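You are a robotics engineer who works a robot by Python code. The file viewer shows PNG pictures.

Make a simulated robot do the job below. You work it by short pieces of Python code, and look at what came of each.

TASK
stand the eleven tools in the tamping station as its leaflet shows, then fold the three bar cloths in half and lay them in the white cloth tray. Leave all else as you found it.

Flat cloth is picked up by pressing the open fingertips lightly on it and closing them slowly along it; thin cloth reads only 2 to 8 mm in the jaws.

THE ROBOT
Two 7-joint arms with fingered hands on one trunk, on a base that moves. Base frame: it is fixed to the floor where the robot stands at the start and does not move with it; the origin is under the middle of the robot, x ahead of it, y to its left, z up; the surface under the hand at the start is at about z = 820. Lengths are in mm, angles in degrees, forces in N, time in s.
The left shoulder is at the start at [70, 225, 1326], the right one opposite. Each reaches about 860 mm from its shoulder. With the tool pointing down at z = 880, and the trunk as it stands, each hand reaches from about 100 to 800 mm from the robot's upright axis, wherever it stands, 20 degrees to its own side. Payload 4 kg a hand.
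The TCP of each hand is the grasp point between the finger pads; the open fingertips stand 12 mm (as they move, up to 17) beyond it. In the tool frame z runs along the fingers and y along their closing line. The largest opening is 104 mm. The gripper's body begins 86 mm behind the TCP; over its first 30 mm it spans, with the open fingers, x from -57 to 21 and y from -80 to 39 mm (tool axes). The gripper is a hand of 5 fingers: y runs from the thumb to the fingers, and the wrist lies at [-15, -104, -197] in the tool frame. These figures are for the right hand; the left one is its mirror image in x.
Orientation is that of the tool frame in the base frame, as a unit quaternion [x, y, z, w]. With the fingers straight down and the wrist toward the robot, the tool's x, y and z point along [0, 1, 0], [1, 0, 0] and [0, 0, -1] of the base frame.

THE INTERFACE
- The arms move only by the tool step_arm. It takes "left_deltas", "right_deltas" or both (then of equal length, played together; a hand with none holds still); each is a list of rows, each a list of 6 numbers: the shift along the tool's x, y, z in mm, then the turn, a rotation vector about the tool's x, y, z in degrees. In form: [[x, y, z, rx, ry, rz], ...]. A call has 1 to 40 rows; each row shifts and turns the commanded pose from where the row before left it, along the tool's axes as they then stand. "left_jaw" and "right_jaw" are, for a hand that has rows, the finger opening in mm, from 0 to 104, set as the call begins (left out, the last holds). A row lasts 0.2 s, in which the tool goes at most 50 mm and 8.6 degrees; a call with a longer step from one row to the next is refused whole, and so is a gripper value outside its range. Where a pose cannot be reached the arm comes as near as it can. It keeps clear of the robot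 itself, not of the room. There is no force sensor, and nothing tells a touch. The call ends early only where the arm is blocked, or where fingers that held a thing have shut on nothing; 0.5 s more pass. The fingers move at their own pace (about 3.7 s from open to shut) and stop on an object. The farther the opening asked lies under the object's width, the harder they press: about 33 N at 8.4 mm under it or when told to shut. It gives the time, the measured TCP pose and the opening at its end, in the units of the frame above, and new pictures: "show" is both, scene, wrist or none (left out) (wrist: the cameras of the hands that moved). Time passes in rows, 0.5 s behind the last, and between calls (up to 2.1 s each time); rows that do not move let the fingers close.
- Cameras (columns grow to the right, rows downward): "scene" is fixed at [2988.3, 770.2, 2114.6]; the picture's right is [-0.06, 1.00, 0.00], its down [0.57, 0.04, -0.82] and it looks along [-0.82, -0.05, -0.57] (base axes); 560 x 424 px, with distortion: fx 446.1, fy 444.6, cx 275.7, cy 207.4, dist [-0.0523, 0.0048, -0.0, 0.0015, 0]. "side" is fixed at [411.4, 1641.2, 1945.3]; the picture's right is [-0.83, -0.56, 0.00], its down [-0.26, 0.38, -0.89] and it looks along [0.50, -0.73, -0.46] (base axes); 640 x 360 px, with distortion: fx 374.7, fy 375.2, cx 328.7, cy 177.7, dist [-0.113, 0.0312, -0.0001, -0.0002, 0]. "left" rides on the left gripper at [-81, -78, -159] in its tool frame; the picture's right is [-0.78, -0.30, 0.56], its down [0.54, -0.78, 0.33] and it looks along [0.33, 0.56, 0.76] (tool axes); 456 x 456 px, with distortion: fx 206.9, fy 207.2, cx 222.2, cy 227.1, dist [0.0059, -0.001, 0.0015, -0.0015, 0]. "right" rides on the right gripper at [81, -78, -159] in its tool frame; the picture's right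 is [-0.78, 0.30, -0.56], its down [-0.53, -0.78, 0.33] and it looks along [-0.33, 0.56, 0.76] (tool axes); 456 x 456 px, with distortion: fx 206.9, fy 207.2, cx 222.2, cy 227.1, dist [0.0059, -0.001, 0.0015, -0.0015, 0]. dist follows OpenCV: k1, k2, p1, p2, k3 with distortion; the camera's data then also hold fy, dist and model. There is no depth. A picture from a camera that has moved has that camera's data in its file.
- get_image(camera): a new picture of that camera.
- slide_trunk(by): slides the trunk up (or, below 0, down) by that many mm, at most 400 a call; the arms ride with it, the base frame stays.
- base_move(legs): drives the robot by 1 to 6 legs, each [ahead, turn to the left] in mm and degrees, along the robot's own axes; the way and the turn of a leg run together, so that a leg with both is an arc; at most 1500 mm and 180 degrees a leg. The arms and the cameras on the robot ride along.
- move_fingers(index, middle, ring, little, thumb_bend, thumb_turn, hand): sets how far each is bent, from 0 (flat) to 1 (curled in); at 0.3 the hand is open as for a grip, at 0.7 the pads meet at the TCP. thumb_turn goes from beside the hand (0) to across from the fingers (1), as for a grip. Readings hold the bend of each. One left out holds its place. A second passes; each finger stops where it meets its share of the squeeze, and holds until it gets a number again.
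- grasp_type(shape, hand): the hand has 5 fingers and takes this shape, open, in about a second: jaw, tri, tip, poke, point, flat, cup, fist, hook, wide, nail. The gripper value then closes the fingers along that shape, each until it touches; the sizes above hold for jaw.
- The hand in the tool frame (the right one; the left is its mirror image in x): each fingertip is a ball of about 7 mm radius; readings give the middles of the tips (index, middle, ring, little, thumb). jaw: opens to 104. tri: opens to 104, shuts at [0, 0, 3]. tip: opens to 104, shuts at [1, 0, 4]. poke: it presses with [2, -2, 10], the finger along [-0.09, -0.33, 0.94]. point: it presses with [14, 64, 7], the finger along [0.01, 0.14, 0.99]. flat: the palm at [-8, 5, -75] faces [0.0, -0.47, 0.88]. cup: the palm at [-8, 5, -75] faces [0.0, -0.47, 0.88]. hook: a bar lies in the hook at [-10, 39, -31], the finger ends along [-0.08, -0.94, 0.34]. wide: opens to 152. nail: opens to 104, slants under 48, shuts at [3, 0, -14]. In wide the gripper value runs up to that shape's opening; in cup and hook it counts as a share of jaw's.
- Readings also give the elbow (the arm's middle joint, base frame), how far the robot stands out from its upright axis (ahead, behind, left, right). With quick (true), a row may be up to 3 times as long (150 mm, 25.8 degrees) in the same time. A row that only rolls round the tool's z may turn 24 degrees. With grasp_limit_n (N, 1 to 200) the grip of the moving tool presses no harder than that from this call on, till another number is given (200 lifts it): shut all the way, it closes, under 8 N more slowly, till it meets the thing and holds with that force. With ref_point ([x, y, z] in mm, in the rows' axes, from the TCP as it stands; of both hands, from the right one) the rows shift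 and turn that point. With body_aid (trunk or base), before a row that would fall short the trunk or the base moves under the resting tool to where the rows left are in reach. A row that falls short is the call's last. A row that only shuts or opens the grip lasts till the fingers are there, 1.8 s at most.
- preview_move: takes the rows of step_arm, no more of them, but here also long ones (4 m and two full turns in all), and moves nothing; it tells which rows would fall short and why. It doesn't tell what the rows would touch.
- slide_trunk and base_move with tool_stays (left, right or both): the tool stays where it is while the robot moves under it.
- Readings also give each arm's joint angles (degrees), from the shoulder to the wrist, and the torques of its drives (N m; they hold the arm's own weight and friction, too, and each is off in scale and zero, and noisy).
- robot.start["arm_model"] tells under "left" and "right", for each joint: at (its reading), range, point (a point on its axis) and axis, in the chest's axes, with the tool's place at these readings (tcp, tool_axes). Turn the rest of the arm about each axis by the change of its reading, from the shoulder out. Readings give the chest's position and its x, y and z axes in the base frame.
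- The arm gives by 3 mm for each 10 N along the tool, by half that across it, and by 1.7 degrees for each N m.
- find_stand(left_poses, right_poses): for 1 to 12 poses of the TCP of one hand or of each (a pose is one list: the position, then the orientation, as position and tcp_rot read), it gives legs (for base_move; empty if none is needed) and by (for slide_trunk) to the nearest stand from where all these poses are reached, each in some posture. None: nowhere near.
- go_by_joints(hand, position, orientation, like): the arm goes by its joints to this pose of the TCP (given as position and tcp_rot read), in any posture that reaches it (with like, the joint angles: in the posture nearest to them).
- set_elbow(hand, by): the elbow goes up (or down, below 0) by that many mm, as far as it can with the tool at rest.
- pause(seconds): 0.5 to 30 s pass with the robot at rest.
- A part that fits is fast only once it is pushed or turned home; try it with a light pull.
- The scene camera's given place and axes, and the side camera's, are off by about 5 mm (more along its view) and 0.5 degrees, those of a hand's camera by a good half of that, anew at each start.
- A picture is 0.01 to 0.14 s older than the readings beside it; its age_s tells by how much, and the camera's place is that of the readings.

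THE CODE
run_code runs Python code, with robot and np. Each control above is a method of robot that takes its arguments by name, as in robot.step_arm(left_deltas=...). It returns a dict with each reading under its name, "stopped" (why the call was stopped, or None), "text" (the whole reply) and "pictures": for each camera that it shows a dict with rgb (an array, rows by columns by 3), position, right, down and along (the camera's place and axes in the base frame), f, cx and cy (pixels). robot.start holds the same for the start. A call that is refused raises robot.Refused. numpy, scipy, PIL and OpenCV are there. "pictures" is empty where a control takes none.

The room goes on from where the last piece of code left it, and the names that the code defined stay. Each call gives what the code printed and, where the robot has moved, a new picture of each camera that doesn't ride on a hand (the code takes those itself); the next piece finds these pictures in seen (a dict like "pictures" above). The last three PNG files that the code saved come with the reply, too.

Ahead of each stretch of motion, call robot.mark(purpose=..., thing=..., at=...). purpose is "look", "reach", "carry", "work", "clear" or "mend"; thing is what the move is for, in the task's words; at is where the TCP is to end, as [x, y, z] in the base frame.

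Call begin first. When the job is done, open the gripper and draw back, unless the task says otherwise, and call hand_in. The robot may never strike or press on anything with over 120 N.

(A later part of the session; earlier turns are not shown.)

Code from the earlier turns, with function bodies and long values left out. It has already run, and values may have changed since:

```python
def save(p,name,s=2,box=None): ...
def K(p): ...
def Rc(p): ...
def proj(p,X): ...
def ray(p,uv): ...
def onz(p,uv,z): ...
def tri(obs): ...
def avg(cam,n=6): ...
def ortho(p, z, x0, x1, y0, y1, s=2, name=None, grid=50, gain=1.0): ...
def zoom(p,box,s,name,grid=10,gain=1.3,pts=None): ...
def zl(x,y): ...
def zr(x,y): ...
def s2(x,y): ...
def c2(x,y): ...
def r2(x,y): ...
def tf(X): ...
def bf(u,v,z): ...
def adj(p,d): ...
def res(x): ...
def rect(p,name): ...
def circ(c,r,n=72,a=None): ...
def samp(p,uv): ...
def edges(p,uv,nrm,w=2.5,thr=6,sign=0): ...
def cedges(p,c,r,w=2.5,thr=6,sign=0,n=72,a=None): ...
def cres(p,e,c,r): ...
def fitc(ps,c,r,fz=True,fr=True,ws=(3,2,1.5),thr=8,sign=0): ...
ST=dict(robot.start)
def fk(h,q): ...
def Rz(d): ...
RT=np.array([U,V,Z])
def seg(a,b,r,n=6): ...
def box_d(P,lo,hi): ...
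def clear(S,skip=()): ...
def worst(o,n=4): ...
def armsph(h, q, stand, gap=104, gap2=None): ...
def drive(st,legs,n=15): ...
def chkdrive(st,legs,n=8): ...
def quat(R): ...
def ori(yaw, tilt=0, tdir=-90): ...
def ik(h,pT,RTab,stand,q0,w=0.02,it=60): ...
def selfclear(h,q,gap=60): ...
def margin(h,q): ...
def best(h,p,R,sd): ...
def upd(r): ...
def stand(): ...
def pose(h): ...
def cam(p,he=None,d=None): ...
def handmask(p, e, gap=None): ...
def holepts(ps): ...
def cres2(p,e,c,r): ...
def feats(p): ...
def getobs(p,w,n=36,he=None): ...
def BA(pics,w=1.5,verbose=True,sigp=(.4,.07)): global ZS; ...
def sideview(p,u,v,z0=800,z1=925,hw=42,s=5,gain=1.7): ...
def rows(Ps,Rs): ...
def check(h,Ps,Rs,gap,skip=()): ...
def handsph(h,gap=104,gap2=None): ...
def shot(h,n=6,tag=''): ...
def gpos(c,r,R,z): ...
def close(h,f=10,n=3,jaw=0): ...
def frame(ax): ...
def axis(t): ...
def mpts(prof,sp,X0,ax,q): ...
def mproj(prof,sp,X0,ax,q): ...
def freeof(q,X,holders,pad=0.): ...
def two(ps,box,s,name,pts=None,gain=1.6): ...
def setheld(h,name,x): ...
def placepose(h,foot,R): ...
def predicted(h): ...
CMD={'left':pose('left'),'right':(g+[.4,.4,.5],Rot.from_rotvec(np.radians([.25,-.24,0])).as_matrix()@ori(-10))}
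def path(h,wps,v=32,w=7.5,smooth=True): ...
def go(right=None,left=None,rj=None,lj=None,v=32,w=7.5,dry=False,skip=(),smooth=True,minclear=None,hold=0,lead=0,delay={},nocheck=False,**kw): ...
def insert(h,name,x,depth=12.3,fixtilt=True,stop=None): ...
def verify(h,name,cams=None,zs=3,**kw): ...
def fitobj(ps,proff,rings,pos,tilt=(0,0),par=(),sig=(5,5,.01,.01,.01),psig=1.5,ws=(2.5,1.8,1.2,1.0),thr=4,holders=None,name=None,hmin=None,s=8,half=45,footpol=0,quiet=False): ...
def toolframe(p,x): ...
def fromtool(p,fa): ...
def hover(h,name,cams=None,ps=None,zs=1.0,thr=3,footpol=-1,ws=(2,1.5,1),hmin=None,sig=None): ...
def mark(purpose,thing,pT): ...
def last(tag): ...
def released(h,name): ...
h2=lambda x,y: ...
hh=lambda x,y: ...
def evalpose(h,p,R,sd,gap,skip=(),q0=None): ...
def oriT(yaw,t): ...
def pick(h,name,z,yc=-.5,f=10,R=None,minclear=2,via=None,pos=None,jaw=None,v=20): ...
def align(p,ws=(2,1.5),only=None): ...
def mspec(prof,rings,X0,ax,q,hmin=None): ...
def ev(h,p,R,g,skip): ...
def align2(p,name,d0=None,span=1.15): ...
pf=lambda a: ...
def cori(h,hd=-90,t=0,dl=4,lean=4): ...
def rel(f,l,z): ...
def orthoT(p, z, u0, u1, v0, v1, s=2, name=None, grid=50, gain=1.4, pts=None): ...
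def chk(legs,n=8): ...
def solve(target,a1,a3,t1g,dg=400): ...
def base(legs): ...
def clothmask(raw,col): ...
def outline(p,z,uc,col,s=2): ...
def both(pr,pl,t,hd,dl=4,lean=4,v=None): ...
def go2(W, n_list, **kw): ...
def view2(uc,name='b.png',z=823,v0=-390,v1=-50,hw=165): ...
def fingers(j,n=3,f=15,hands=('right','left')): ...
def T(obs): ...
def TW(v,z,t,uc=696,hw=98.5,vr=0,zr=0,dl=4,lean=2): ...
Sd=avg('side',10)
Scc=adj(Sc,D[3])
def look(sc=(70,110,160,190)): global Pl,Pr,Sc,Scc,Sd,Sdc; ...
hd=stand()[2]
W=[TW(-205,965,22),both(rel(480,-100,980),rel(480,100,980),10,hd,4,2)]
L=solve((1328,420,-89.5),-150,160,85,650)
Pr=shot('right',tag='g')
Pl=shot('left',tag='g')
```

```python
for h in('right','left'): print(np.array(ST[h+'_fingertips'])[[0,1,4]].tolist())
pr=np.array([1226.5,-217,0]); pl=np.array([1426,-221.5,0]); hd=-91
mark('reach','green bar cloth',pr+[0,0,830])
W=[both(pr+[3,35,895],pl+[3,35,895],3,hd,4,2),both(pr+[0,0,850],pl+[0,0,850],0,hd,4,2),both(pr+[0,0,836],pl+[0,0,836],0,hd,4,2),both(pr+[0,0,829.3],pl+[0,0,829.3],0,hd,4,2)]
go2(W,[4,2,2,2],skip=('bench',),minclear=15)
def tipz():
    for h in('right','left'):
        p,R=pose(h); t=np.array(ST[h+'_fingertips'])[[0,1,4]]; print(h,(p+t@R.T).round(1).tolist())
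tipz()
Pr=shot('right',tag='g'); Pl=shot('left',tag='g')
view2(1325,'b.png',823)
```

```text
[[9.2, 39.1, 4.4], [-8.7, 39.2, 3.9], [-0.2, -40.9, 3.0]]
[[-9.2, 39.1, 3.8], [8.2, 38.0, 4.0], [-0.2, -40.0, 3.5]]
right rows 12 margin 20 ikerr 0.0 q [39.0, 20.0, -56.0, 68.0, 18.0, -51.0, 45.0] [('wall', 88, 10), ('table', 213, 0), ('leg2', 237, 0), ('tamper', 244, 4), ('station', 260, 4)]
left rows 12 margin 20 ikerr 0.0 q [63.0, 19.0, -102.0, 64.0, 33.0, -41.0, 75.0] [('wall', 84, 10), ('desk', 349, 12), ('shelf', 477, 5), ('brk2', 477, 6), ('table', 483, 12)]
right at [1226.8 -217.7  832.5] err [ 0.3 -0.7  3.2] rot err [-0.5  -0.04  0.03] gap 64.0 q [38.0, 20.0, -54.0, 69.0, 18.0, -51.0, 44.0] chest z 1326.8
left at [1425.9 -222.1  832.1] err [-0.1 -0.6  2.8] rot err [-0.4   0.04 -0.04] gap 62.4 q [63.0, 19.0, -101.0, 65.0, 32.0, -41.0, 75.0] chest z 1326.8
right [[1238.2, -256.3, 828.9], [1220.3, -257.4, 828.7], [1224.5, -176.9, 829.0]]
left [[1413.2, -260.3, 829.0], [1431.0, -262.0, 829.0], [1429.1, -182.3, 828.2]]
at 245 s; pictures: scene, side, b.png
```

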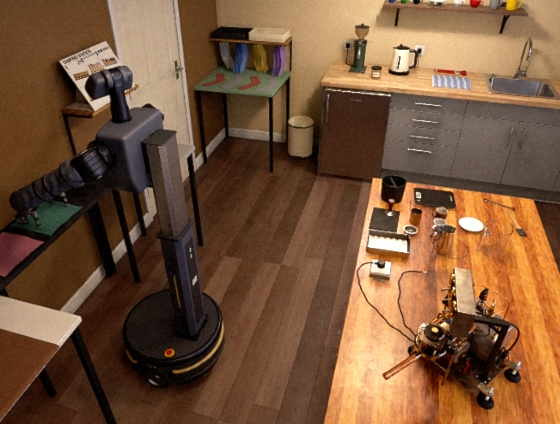

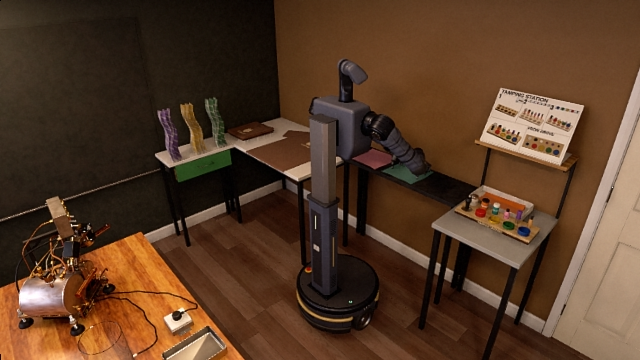

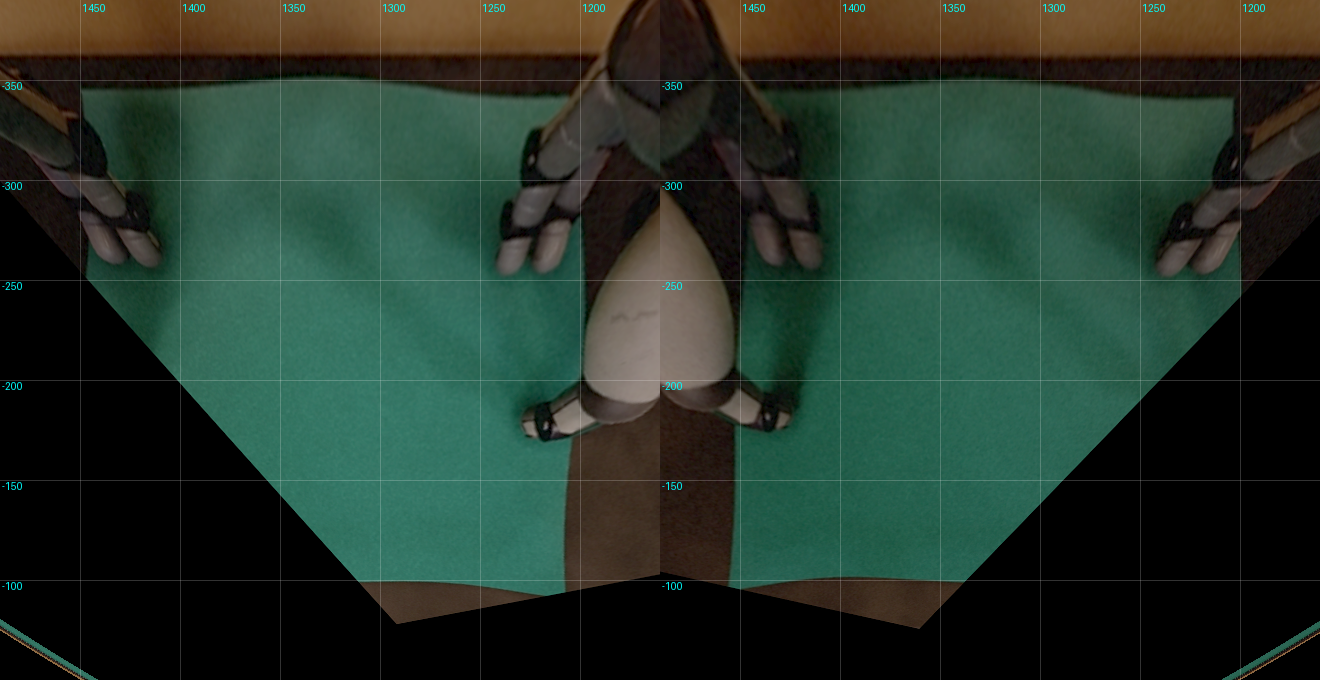

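```python
fingers(34,4,20); tipz()
Pr=shot('right',tag='g'); Pl=shot('left',tag='g')
view2(1325,'b.png',823)
print(outline(cam(Pr),823,1325,'green')); print(outline(cam(Pl),823,1325,'green'))
```

```text
STOPPED: stopped in row 3 (left hand): the held thing left the tool; the commanded pose is now the measured one
right gap 14.5 [[8.0, 6.4, 2.7], [-8.6, 11.1, 3.4], [1.6, -13.9, 0.8]] [1226.3 -217.7  831.6] t 247.2
left gap 34.0 [[-8.9, 24.0, 4.7], [9.0, 22.2, 3.8], [-0.5, -27.9, 2.7]] [1425.3 -221.7  832.8] t 247.2
right [[1234.7, -223.6, 829.2], [1218.4, -229.2, 828.0], [1227.1, -203.7, 830.8]]
left [[1414.2, -244.9, 828.6], [1432.2, -244.7, 828.9], [1427.2, -193.9, 829.9]]
{'u-115': (np.float64(-333.0), np.float64(-93.5)), 'u-100': (np.float64(-332.5), np.float64(-90.5)), 'u+0': (np.float64(-341.0), np.float64(-115.0)), 'u+100': (np.float64(-333.5), np.float64(-115.0)), 'u+115': (np.float64(-333.0), np.float64(-115.0)), 'v-330': (np.float64(1204.0), np.float64(1450.5)), 'v-222': (np.float64(1203.5), np.float64(1430.5)), 'v-115': (np.float64(1199.0), np.float64(1470.0))}
{'u-115': (np.float64(-332.0), np.float64(-115.0)), 'u-100': (np.float64(-331.5), np.float64(-115.0)), 'u+0': (np.float64(-340.0), np.float64(-111.0)), 'u+100': (np.float64(-332.0), np.float64(-99.0)), 'u+115': (np.float64(-340.0), np.float64(-95.0)), 'v-330': (np.float64(1205.5), np.float64(1439.5)), 'v-222': (np.float64(1219.0), np.float64(1449.0)), 'v-115': (np.float64(1220.0), np.float64(1446.0))}
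at 247 s; pictures: scene, side, b.png
```

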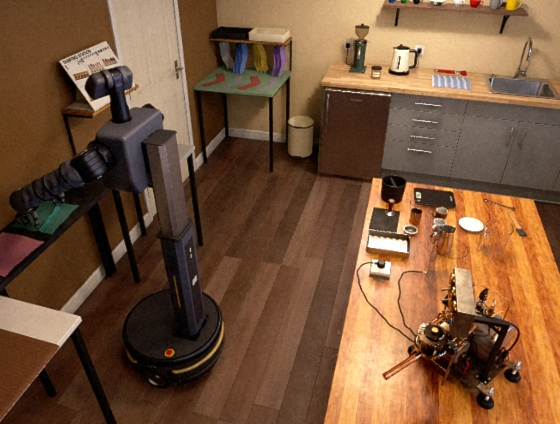

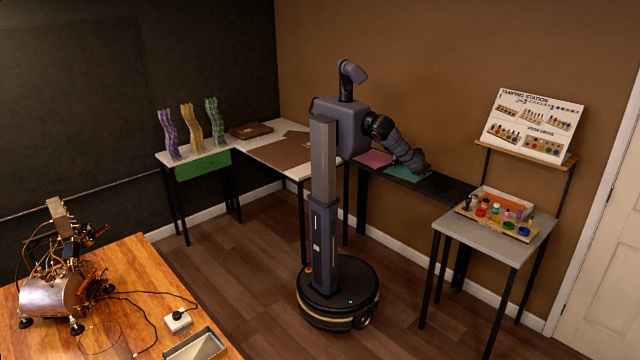

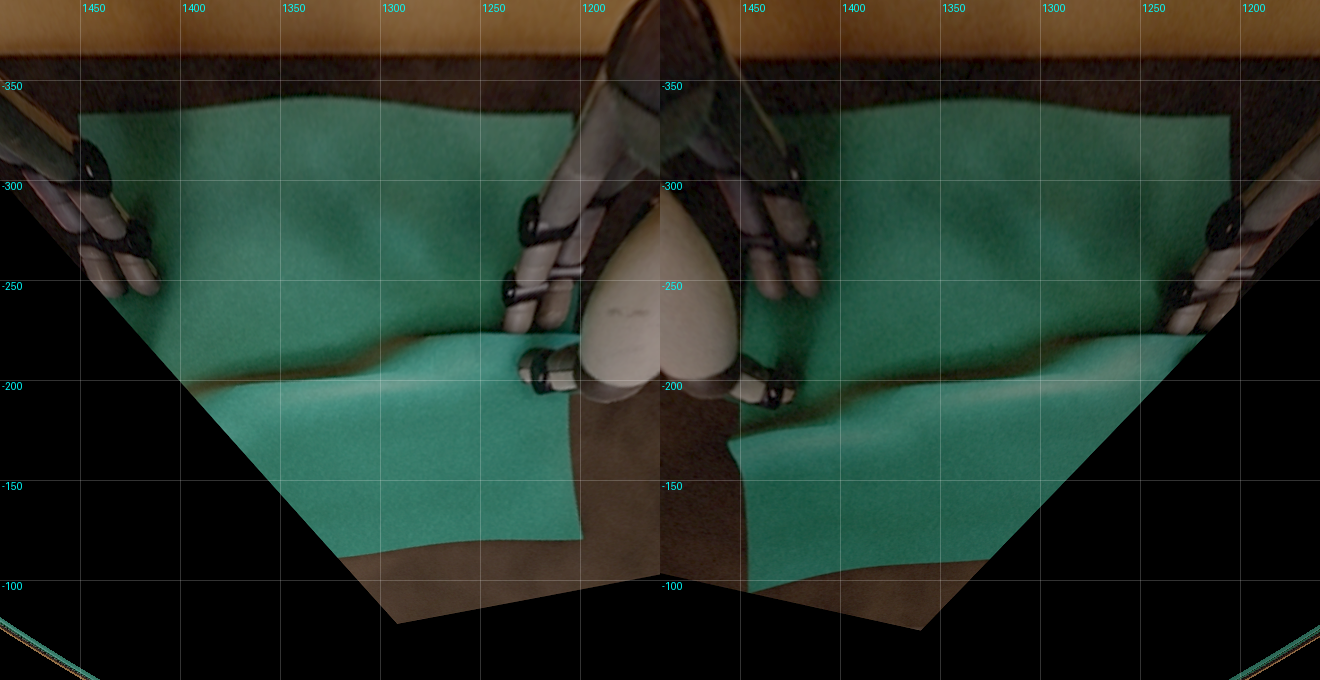

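```python
mark('mend','green bar cloth',[1425.5,-216.5,832])
a=(CMD['right'][0].copy(),CMD['right'][1]); b=(np.array([1425.5,-216.5,831.3]),cori('left',-91,-1.0,4,2))
r=go(right=[(a[0]+[0,0,-0.01],a[1],1)],left=[(b[0],b[1],2)],rj=0,lj=70,hold=2,skip=('bench',),grasp_limit_n=18)
tipz()
Pr=shot('right',tag='g'); Pl=shot('left',tag='g')
view2(1325,'b.png',823)
two([Pr,Pl],(130,170,330,370),3.5,'a.png')
```

```text
right rows 1 margin 39 ikerr 0.0 q [38.0, 20.0, -54.0, 69.0, 18.0, -51.0, 44.0] [('wall', 95, 0), ('table', 245, 0), ('tamper', 256, 0), ('leg2', 266, 0), ('shelf', 268, 0)]
left rows 5 margin 37 ikerr 0.0 q [63.0, 19.0, -101.0, 65.0, 34.0, -42.0, 74.0] [('wall', 82, 0), ('desk', 350, 5), ('table', 483, 0), ('brk2', 483, 5), ('shelf', 486, 5)]
right at [1226.8 -216.9  832.5] err [0.6 0.7 0.9] rot err [ 0.02 -0.11  0.  ] gap 0.7 q [38.0, 20.0, -54.0, 69.0, 18.0, -51.0, 44.0] chest z 1326.7
left at [1426.  -217.   832.4] err [ 0.5 -0.5  1.1] rot err [-0.46 -0.11  0.17] gap 70.3 q [63.0, 19.0, -101.0, 65.0, 33.0, -42.0, 74.0] chest z 1326.7
right [[1234.3, -219.6, 828.6], [1219.0, -222.8, 829.6], [1228.6, -206.8, 830.0]]
left [[1413.5, -257.3, 828.6], [1431.6, -257.8, 828.7], [1430.0, -173.7, 829.8]]
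at 250 s; pictures: scene, side, b.png, a.png
```

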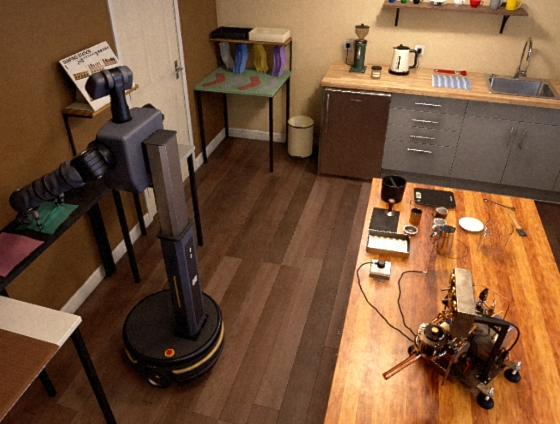

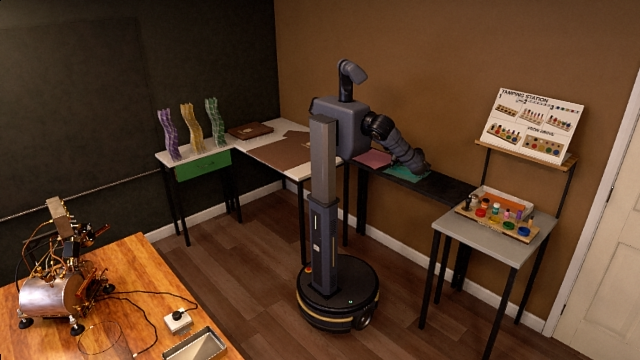

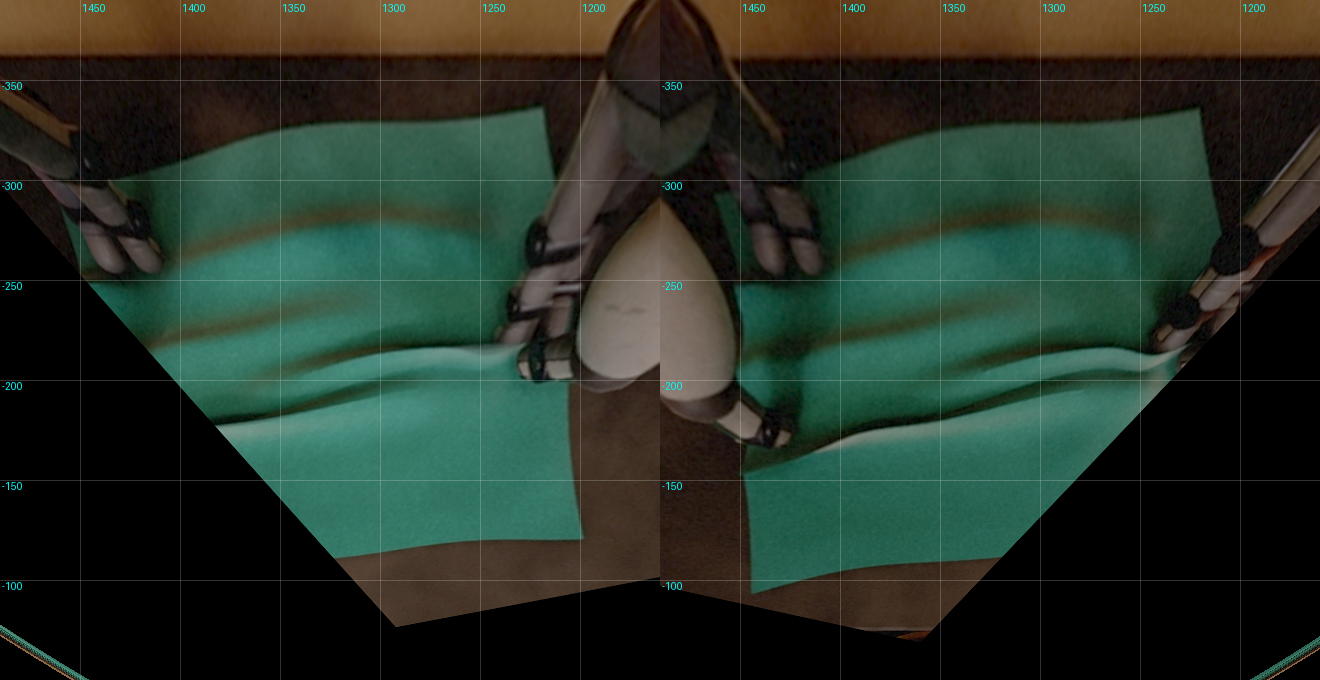

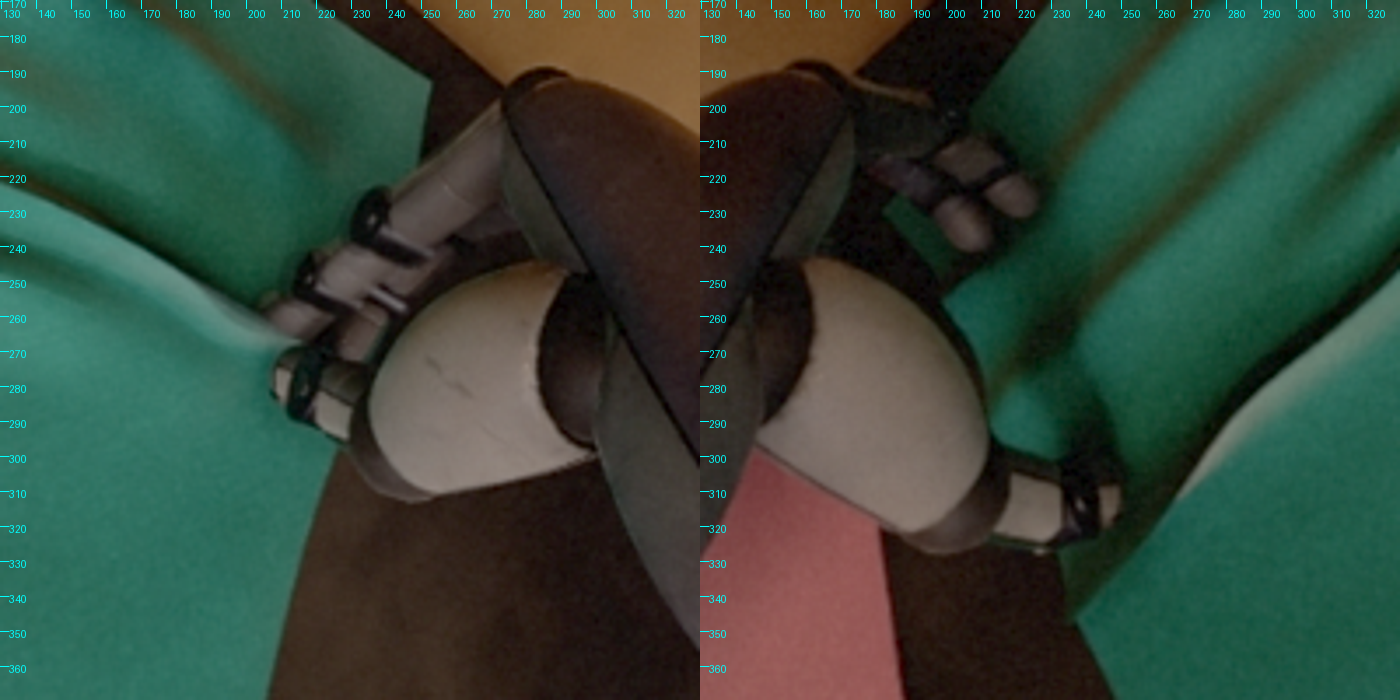

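```python
mark('mend','green bar cloth',[1421,-259,832])
R=cori('left',-91,0,4,2)
r=go(left=[(np.array([1425.5,-217,828.8]),R,2),(np.array([1421,-259,828.8]),R,9)],skip=('bench',),smooth=False)
tipz()
Pr=shot('right',tag='g'); Pl=shot('left',tag='g')
view2(1325,'b.png',823)
two([Pr,Pl],(130,170,330,370),3.5,'a.png')
```

```text
left rows 7 margin 27 ikerr 0.1 q [63.0, 12.0, -101.0, 50.0, 42.0, -36.0, 65.0] [('wall', 45, 7), ('desk', 349, 2), ('table', 478, 7), ('brk2', 478, 7), ('post2', 482, 7)]
left at [1420.7 -257.7  832.4] err [-0.3  1.3  3.6] rot err [-0.38 -0.19  0.21] gap 69.3 q [63.0, 13.0, -100.0, 51.0, 40.0, -37.0, 66.0] chest z 1326.7
right [[1233.3, -219.1, 829.5], [1220.1, -220.9, 830.1], [1227.0, -205.8, 830.3]]
left [[1408.5, -298.8, 829.0], [1426.2, -302.4, 828.3], [1423.9, -216.0, 829.0]]
at 252 s; pictures: scene, side, b.png, a.png
```

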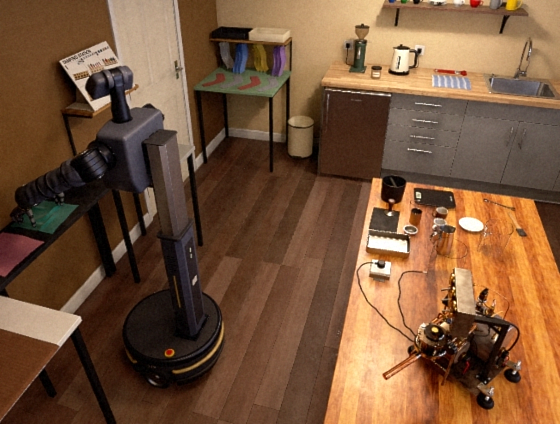

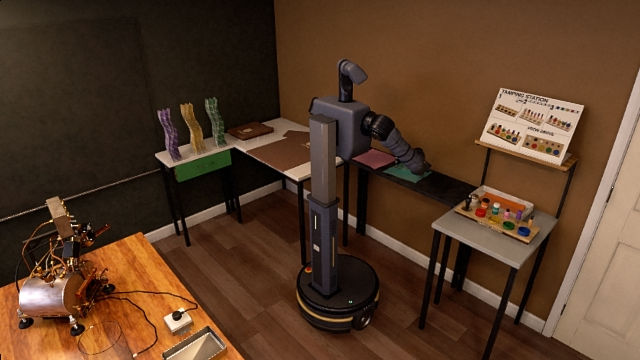

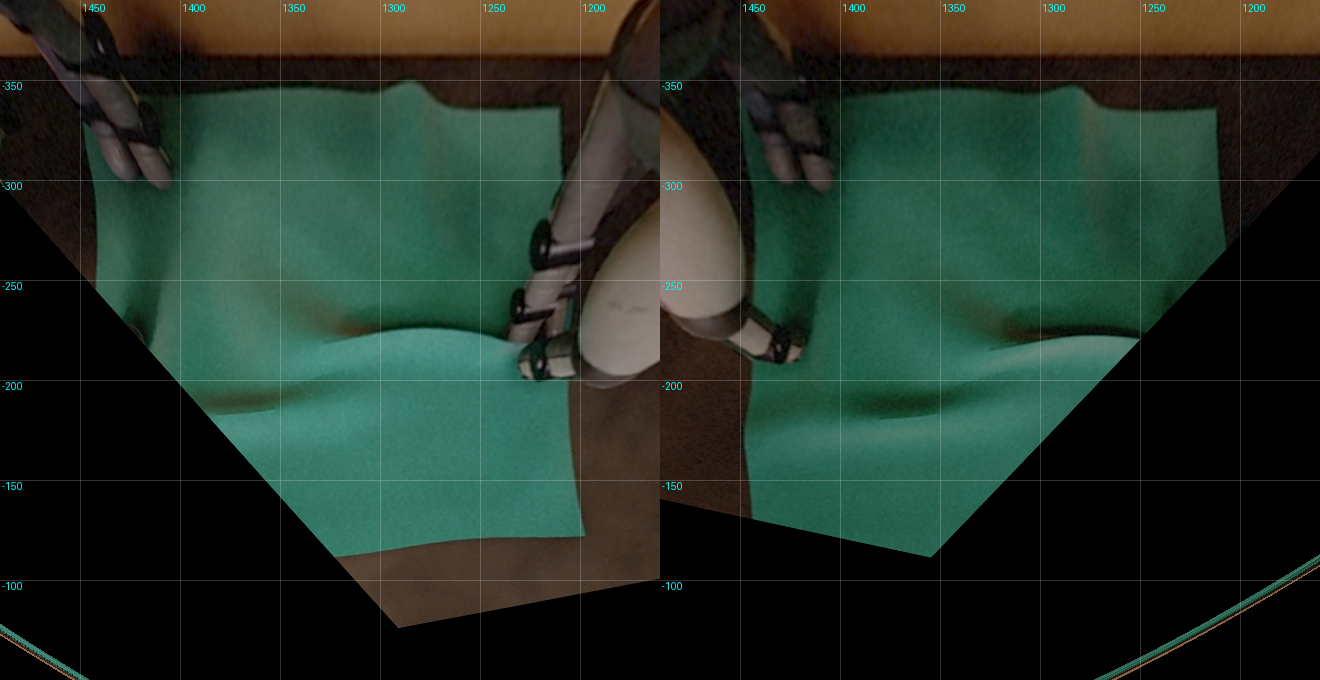

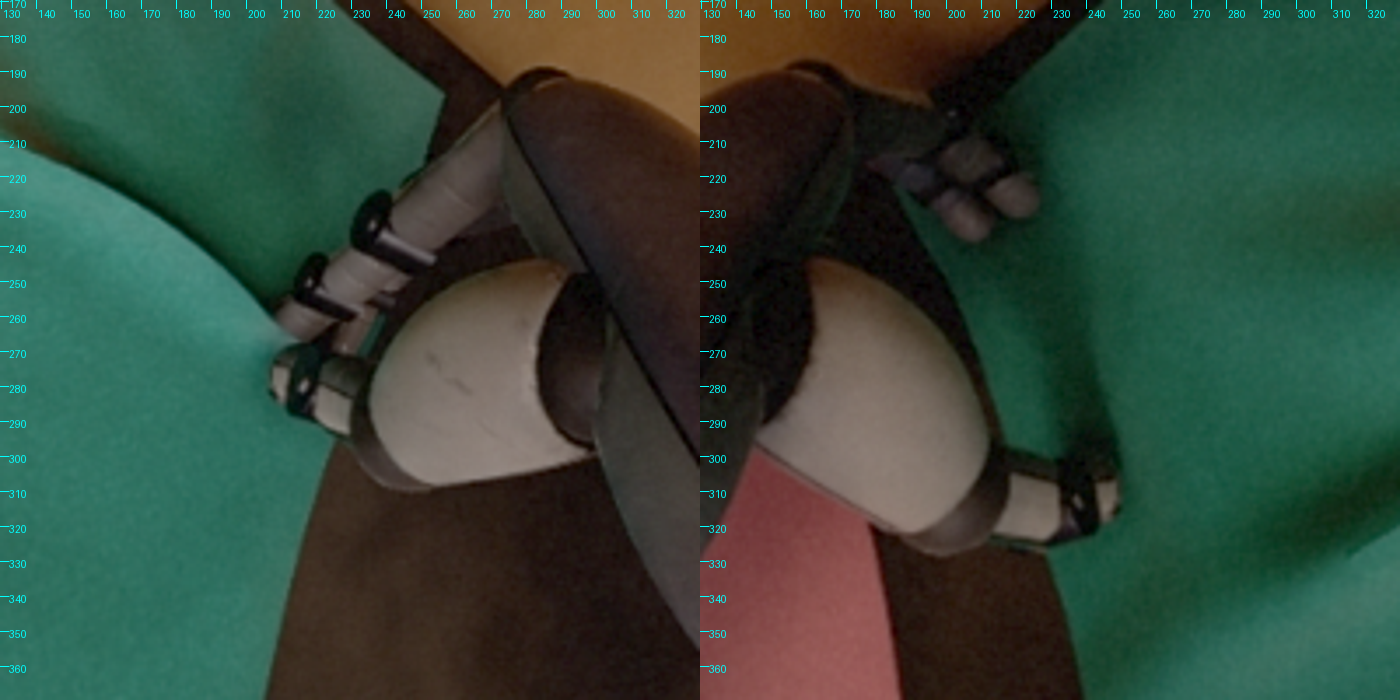

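```python
Pr=shot('right',12,tag='g'); Pl=shot('left',12,tag='g')
print(proj(cam(Pl),RT.T@pose('right')[0]))
two([Pr,Pl],[(180,235,260,315),(376,130,456,210)],9,'a.png',gain=1.8)
Sc=avg('scene',10); zoom(Sc,(0,175,90,245),10,'b.png',gain=1.8)
print(ST['right_fingertips'],ST['right_finger_gap'])
```

```text
[514.99523972 138.60256062]
[[6.9, 3.2, 4.1], [-6.3, 4.3, 3.0], [-25.8, -5.1, -64.8], [-37.1, -5.7, -70.3], [1.4, -10.4, 3.0]] 0.0
at 252 s; pictures: a.png, b.png
```

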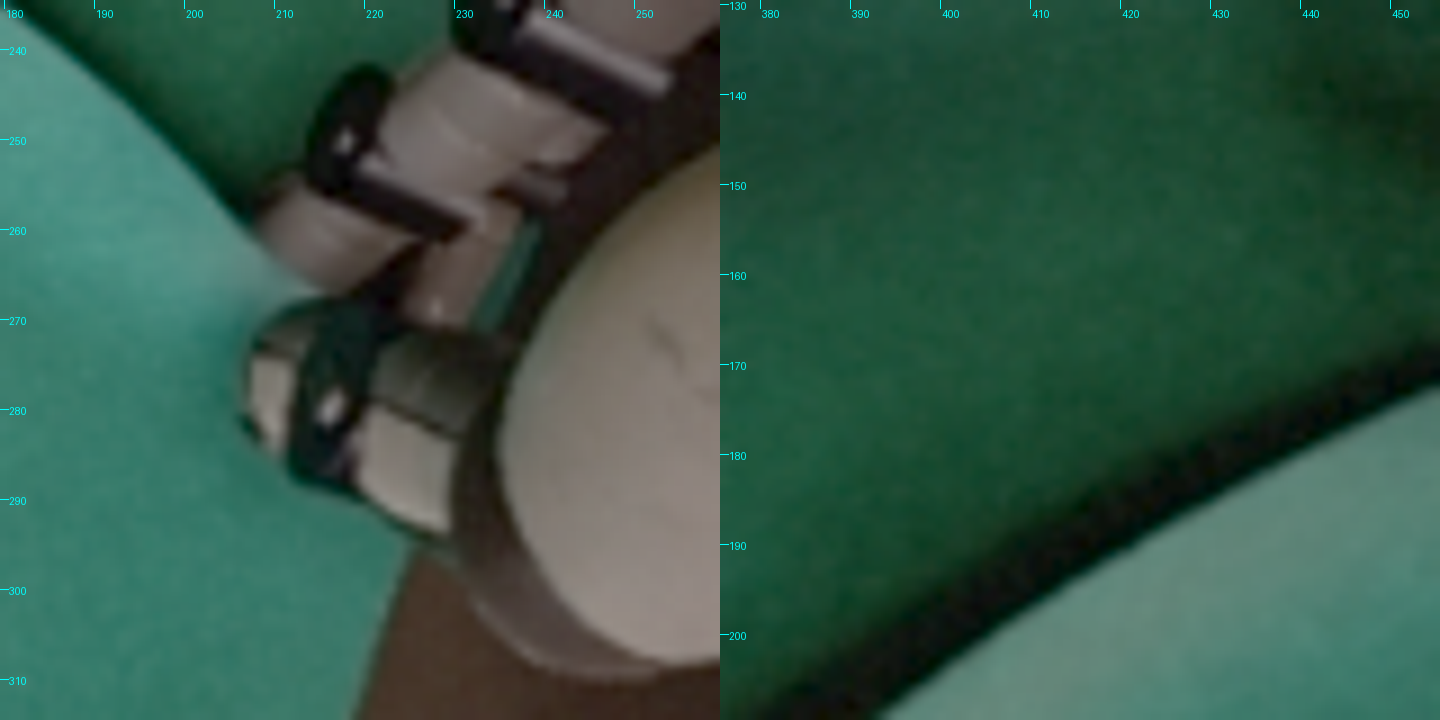

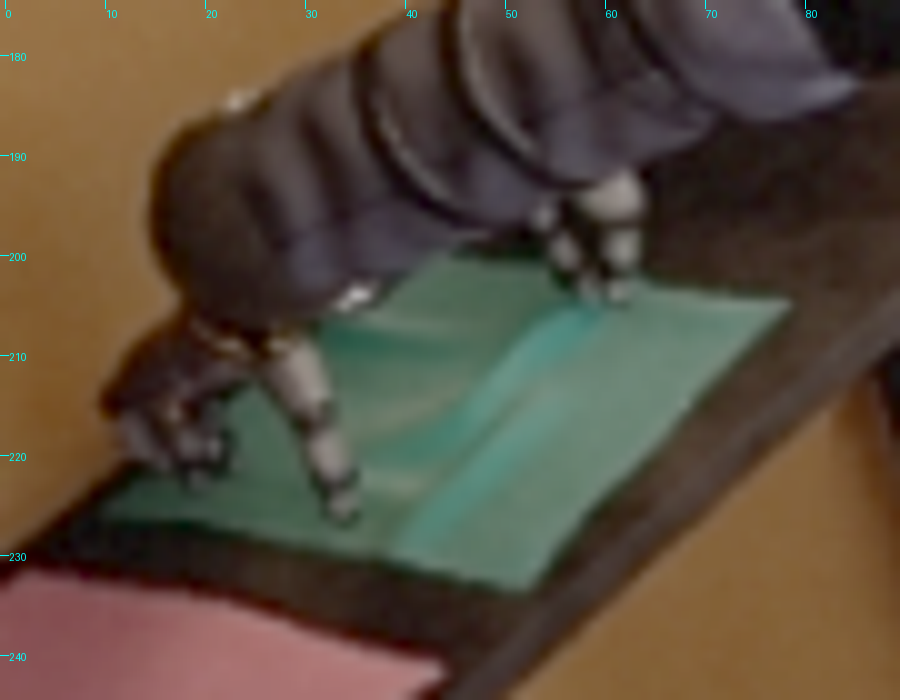

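```python
mark('mend','green bar cloth',[1421,-214,850])
R=cori('left',-91,0.5,4,2)
r=go(right=[(CMD['right'][0]*[1,1,0]+[0,0,848],CMD['right'][1],6)],left=[(np.array([1421,-258,845]),R,9),(np.array([1420,-214,850]),R,22)],skip=('bench',))
tipz()
Pr=shot('right',tag='g'); Pl=shot('left',tag='g')
view2(1325,'b.png',823)
two([Pr,Pl],[(150,200,280,330),(326,90,456,220)],5.5,'a.png',gain=1.8)
Sc=avg('scene',10); zoom(Sc,(0,175,90,245),10,'c.png',gain=1.8)
```

```text
right rows 5 margin 39 ikerr 0.0 q [39.0, 20.0, -54.0, 71.0, 19.0, -54.0, 44.0] [('wall', 102, 3), ('table', 246, 2), ('tamper', 255, 5), ('shelf', 263, 5), ('leg2', 267, 0)]
left rows 6 margin 26 ikerr 0.0 q [64.0, 20.0, -100.0, 69.0, 32.0, -45.0, 75.0] [('wall', 45, 0), ('desk', 354, 0), ('brk2', 473, 4), ('shelf', 475, 5), ('table', 478, 0)]
right at [1226.5 -217.4  846.6] err [ 0.2  0.3 -1.4] rot err [0.11 0.02 0.  ] gap 0.0 q [38.0, 20.0, -54.0, 72.0, 18.0, -54.0, 44.0] chest z 1326.5
left at [1419.7 -214.2  848.6] err [-0.3 -0.2 -1.4] rot err [ 0.12 -0.19  0.21] gap 70.0 q [64.0, 20.0, -101.0, 70.0, 32.0, -45.0, 77.0] chest z 1326.5
right [[1233.7, -220.2, 842.8], [1220.6, -222.0, 843.4], [1227.5, -206.9, 843.6]]
left [[1407.5, -255.3, 845.2], [1423.6, -256.2, 845.0], [1423.4, -171.0, 845.1]]
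at 254 s; pictures: scene, side, b.png, a.png, c.png
```

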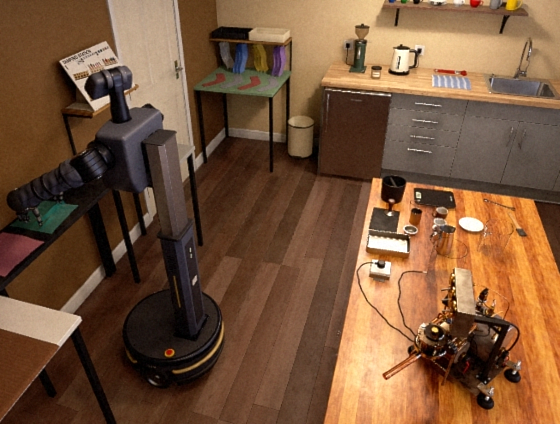

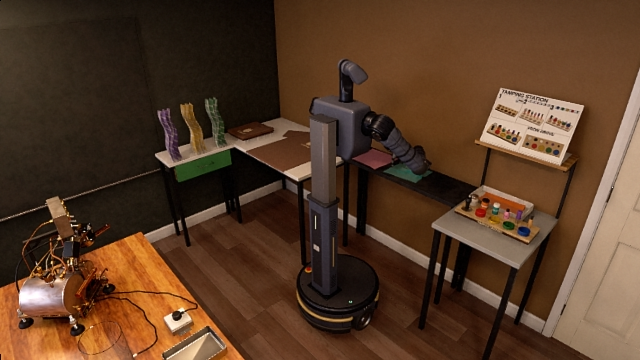

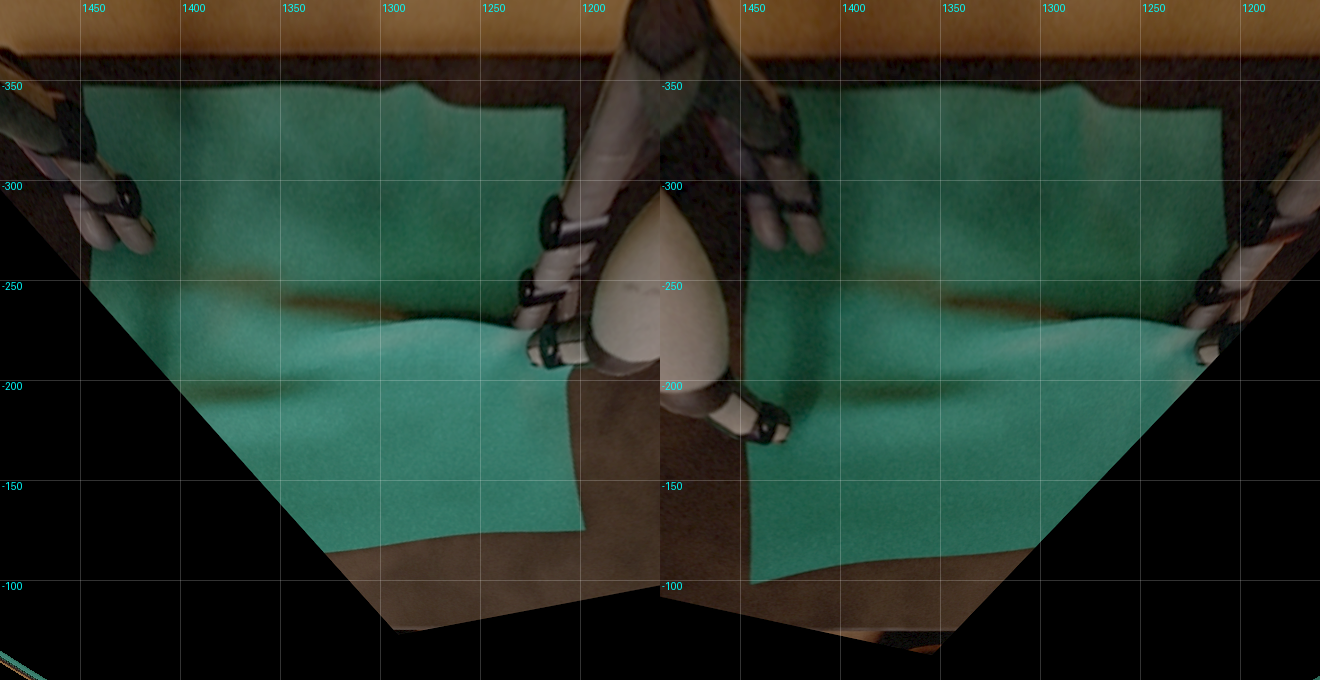

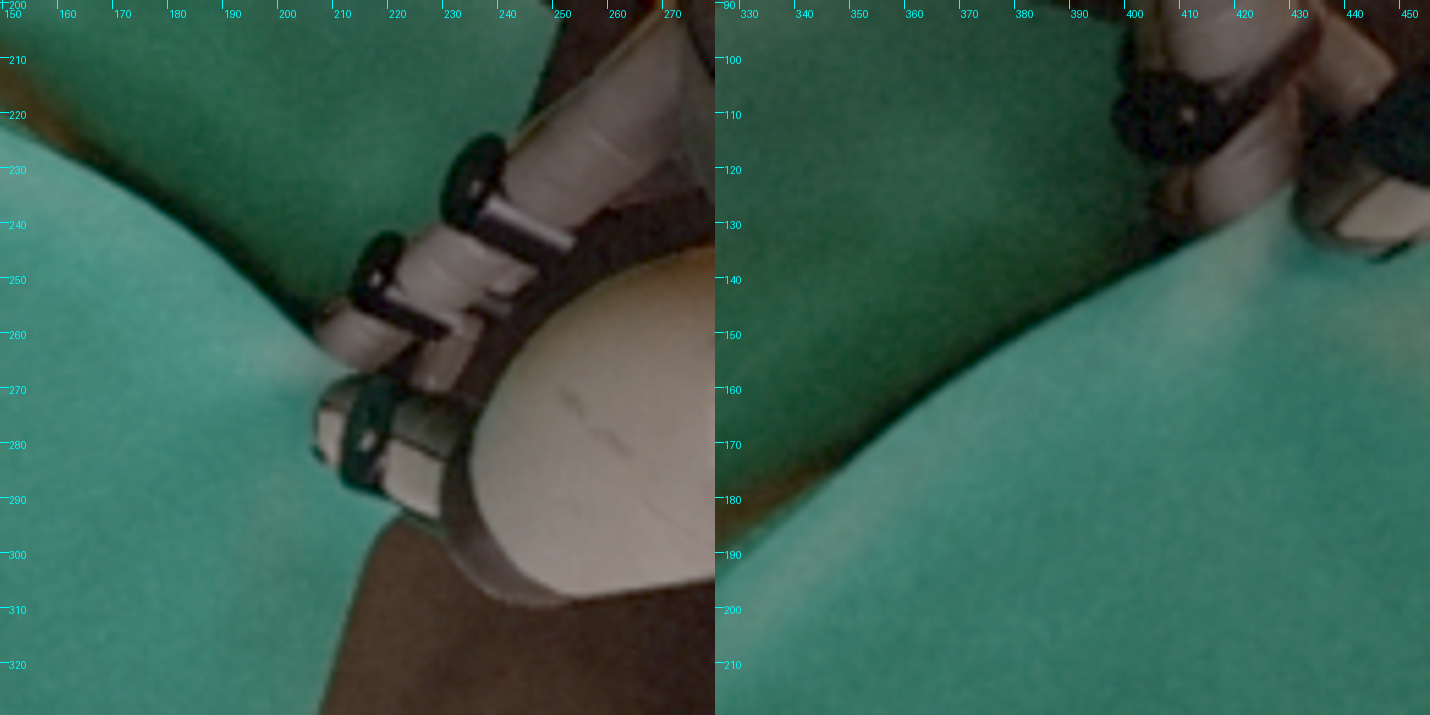

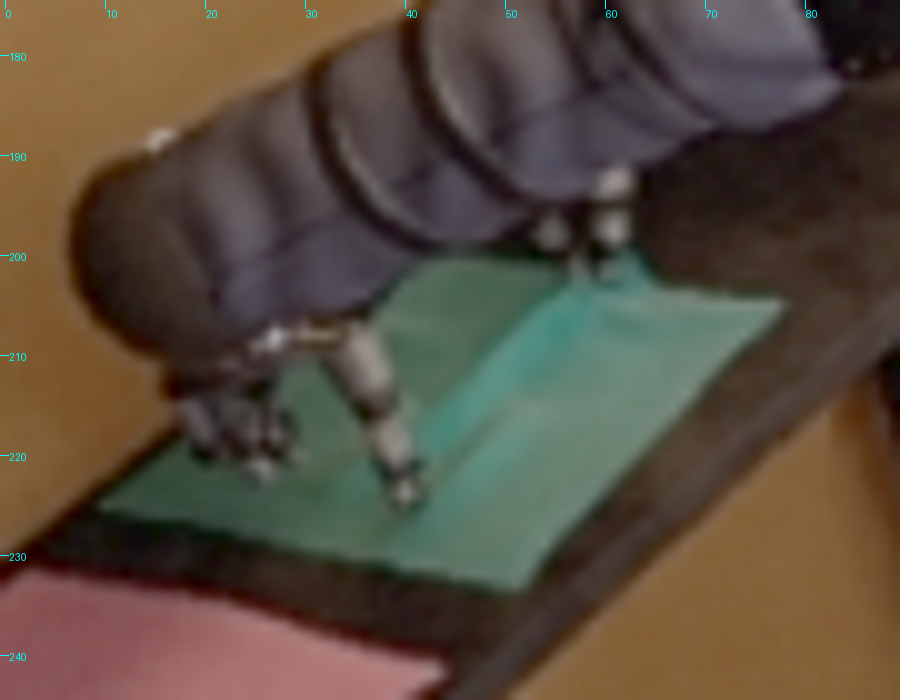

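```python
mark('mend','green bar cloth',[1227,-228,831])
Rr=cori('right',-91,-1.0,4,2); Rl=cori('left',-91,0.6,4,2)
r=go(right=[(np.array([1227,-228,848]),Rr,3)],left=[(np.array([1420.5,-219,846]),Rl,3)],rj=42,lj=76,hold=4,skip=('bench',))
Pr=shot('right',tag='g'); Pl=shot('left',tag='g')
view2(1325,'b.png',823)
two([Pr,Pl],[(150,200,280,330),(326,90,456,220)],5.5,'a.png',gain=1.8)
Sc=avg('scene',10); zoom(Sc,(0,175,90,245),10,'c.png',gain=1.8); tipz()
```

```text
right rows 6 margin 39 ikerr 0.1 q [40.0, 19.0, -54.0, 68.0, 21.0, -54.0, 42.0] [('wall', 82, 6), ('table', 245, 0), ('tamper', 253, 0), ('shelf', 257, 6), ('leg2', 266, 0)]
left rows 5 margin 39 ikerr 0.0 q [64.0, 20.0, -101.0, 68.0, 32.0, -44.0, 76.0] [('wall', 84, 5), ('desk', 356, 5), ('brk2', 474, 0), ('shelf', 475, 0), ('table', 483, 5)]
right at [1226.8 -227.6  845.7] err [-0.2  0.4 -2.3] rot err [ 0.02 -0.16  0.05] gap 42.6 q [40.0, 19.0, -54.0, 68.0, 21.0, -53.0, 42.0] chest z 1326.5
left at [1420.9 -219.7  844.9] err [ 0.4 -0.7 -1.1] rot err [ 0.34 -0.19  0.21] gap 75.6 q [64.0, 20.0, -101.0, 68.0, 32.0, -44.0, 76.0] chest z 1326.5
right [[1237.5, -254.9, 841.2], [1219.6, -255.6, 840.3], [1226.2, -198.0, 843.0]]
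left [[1408.2, -263.8, 841.7], [1424.3, -264.6, 840.9], [1424.6, -174.0, 841.9]]
at 256 s; pictures: scene, side, b.png, a.png, c.png
```

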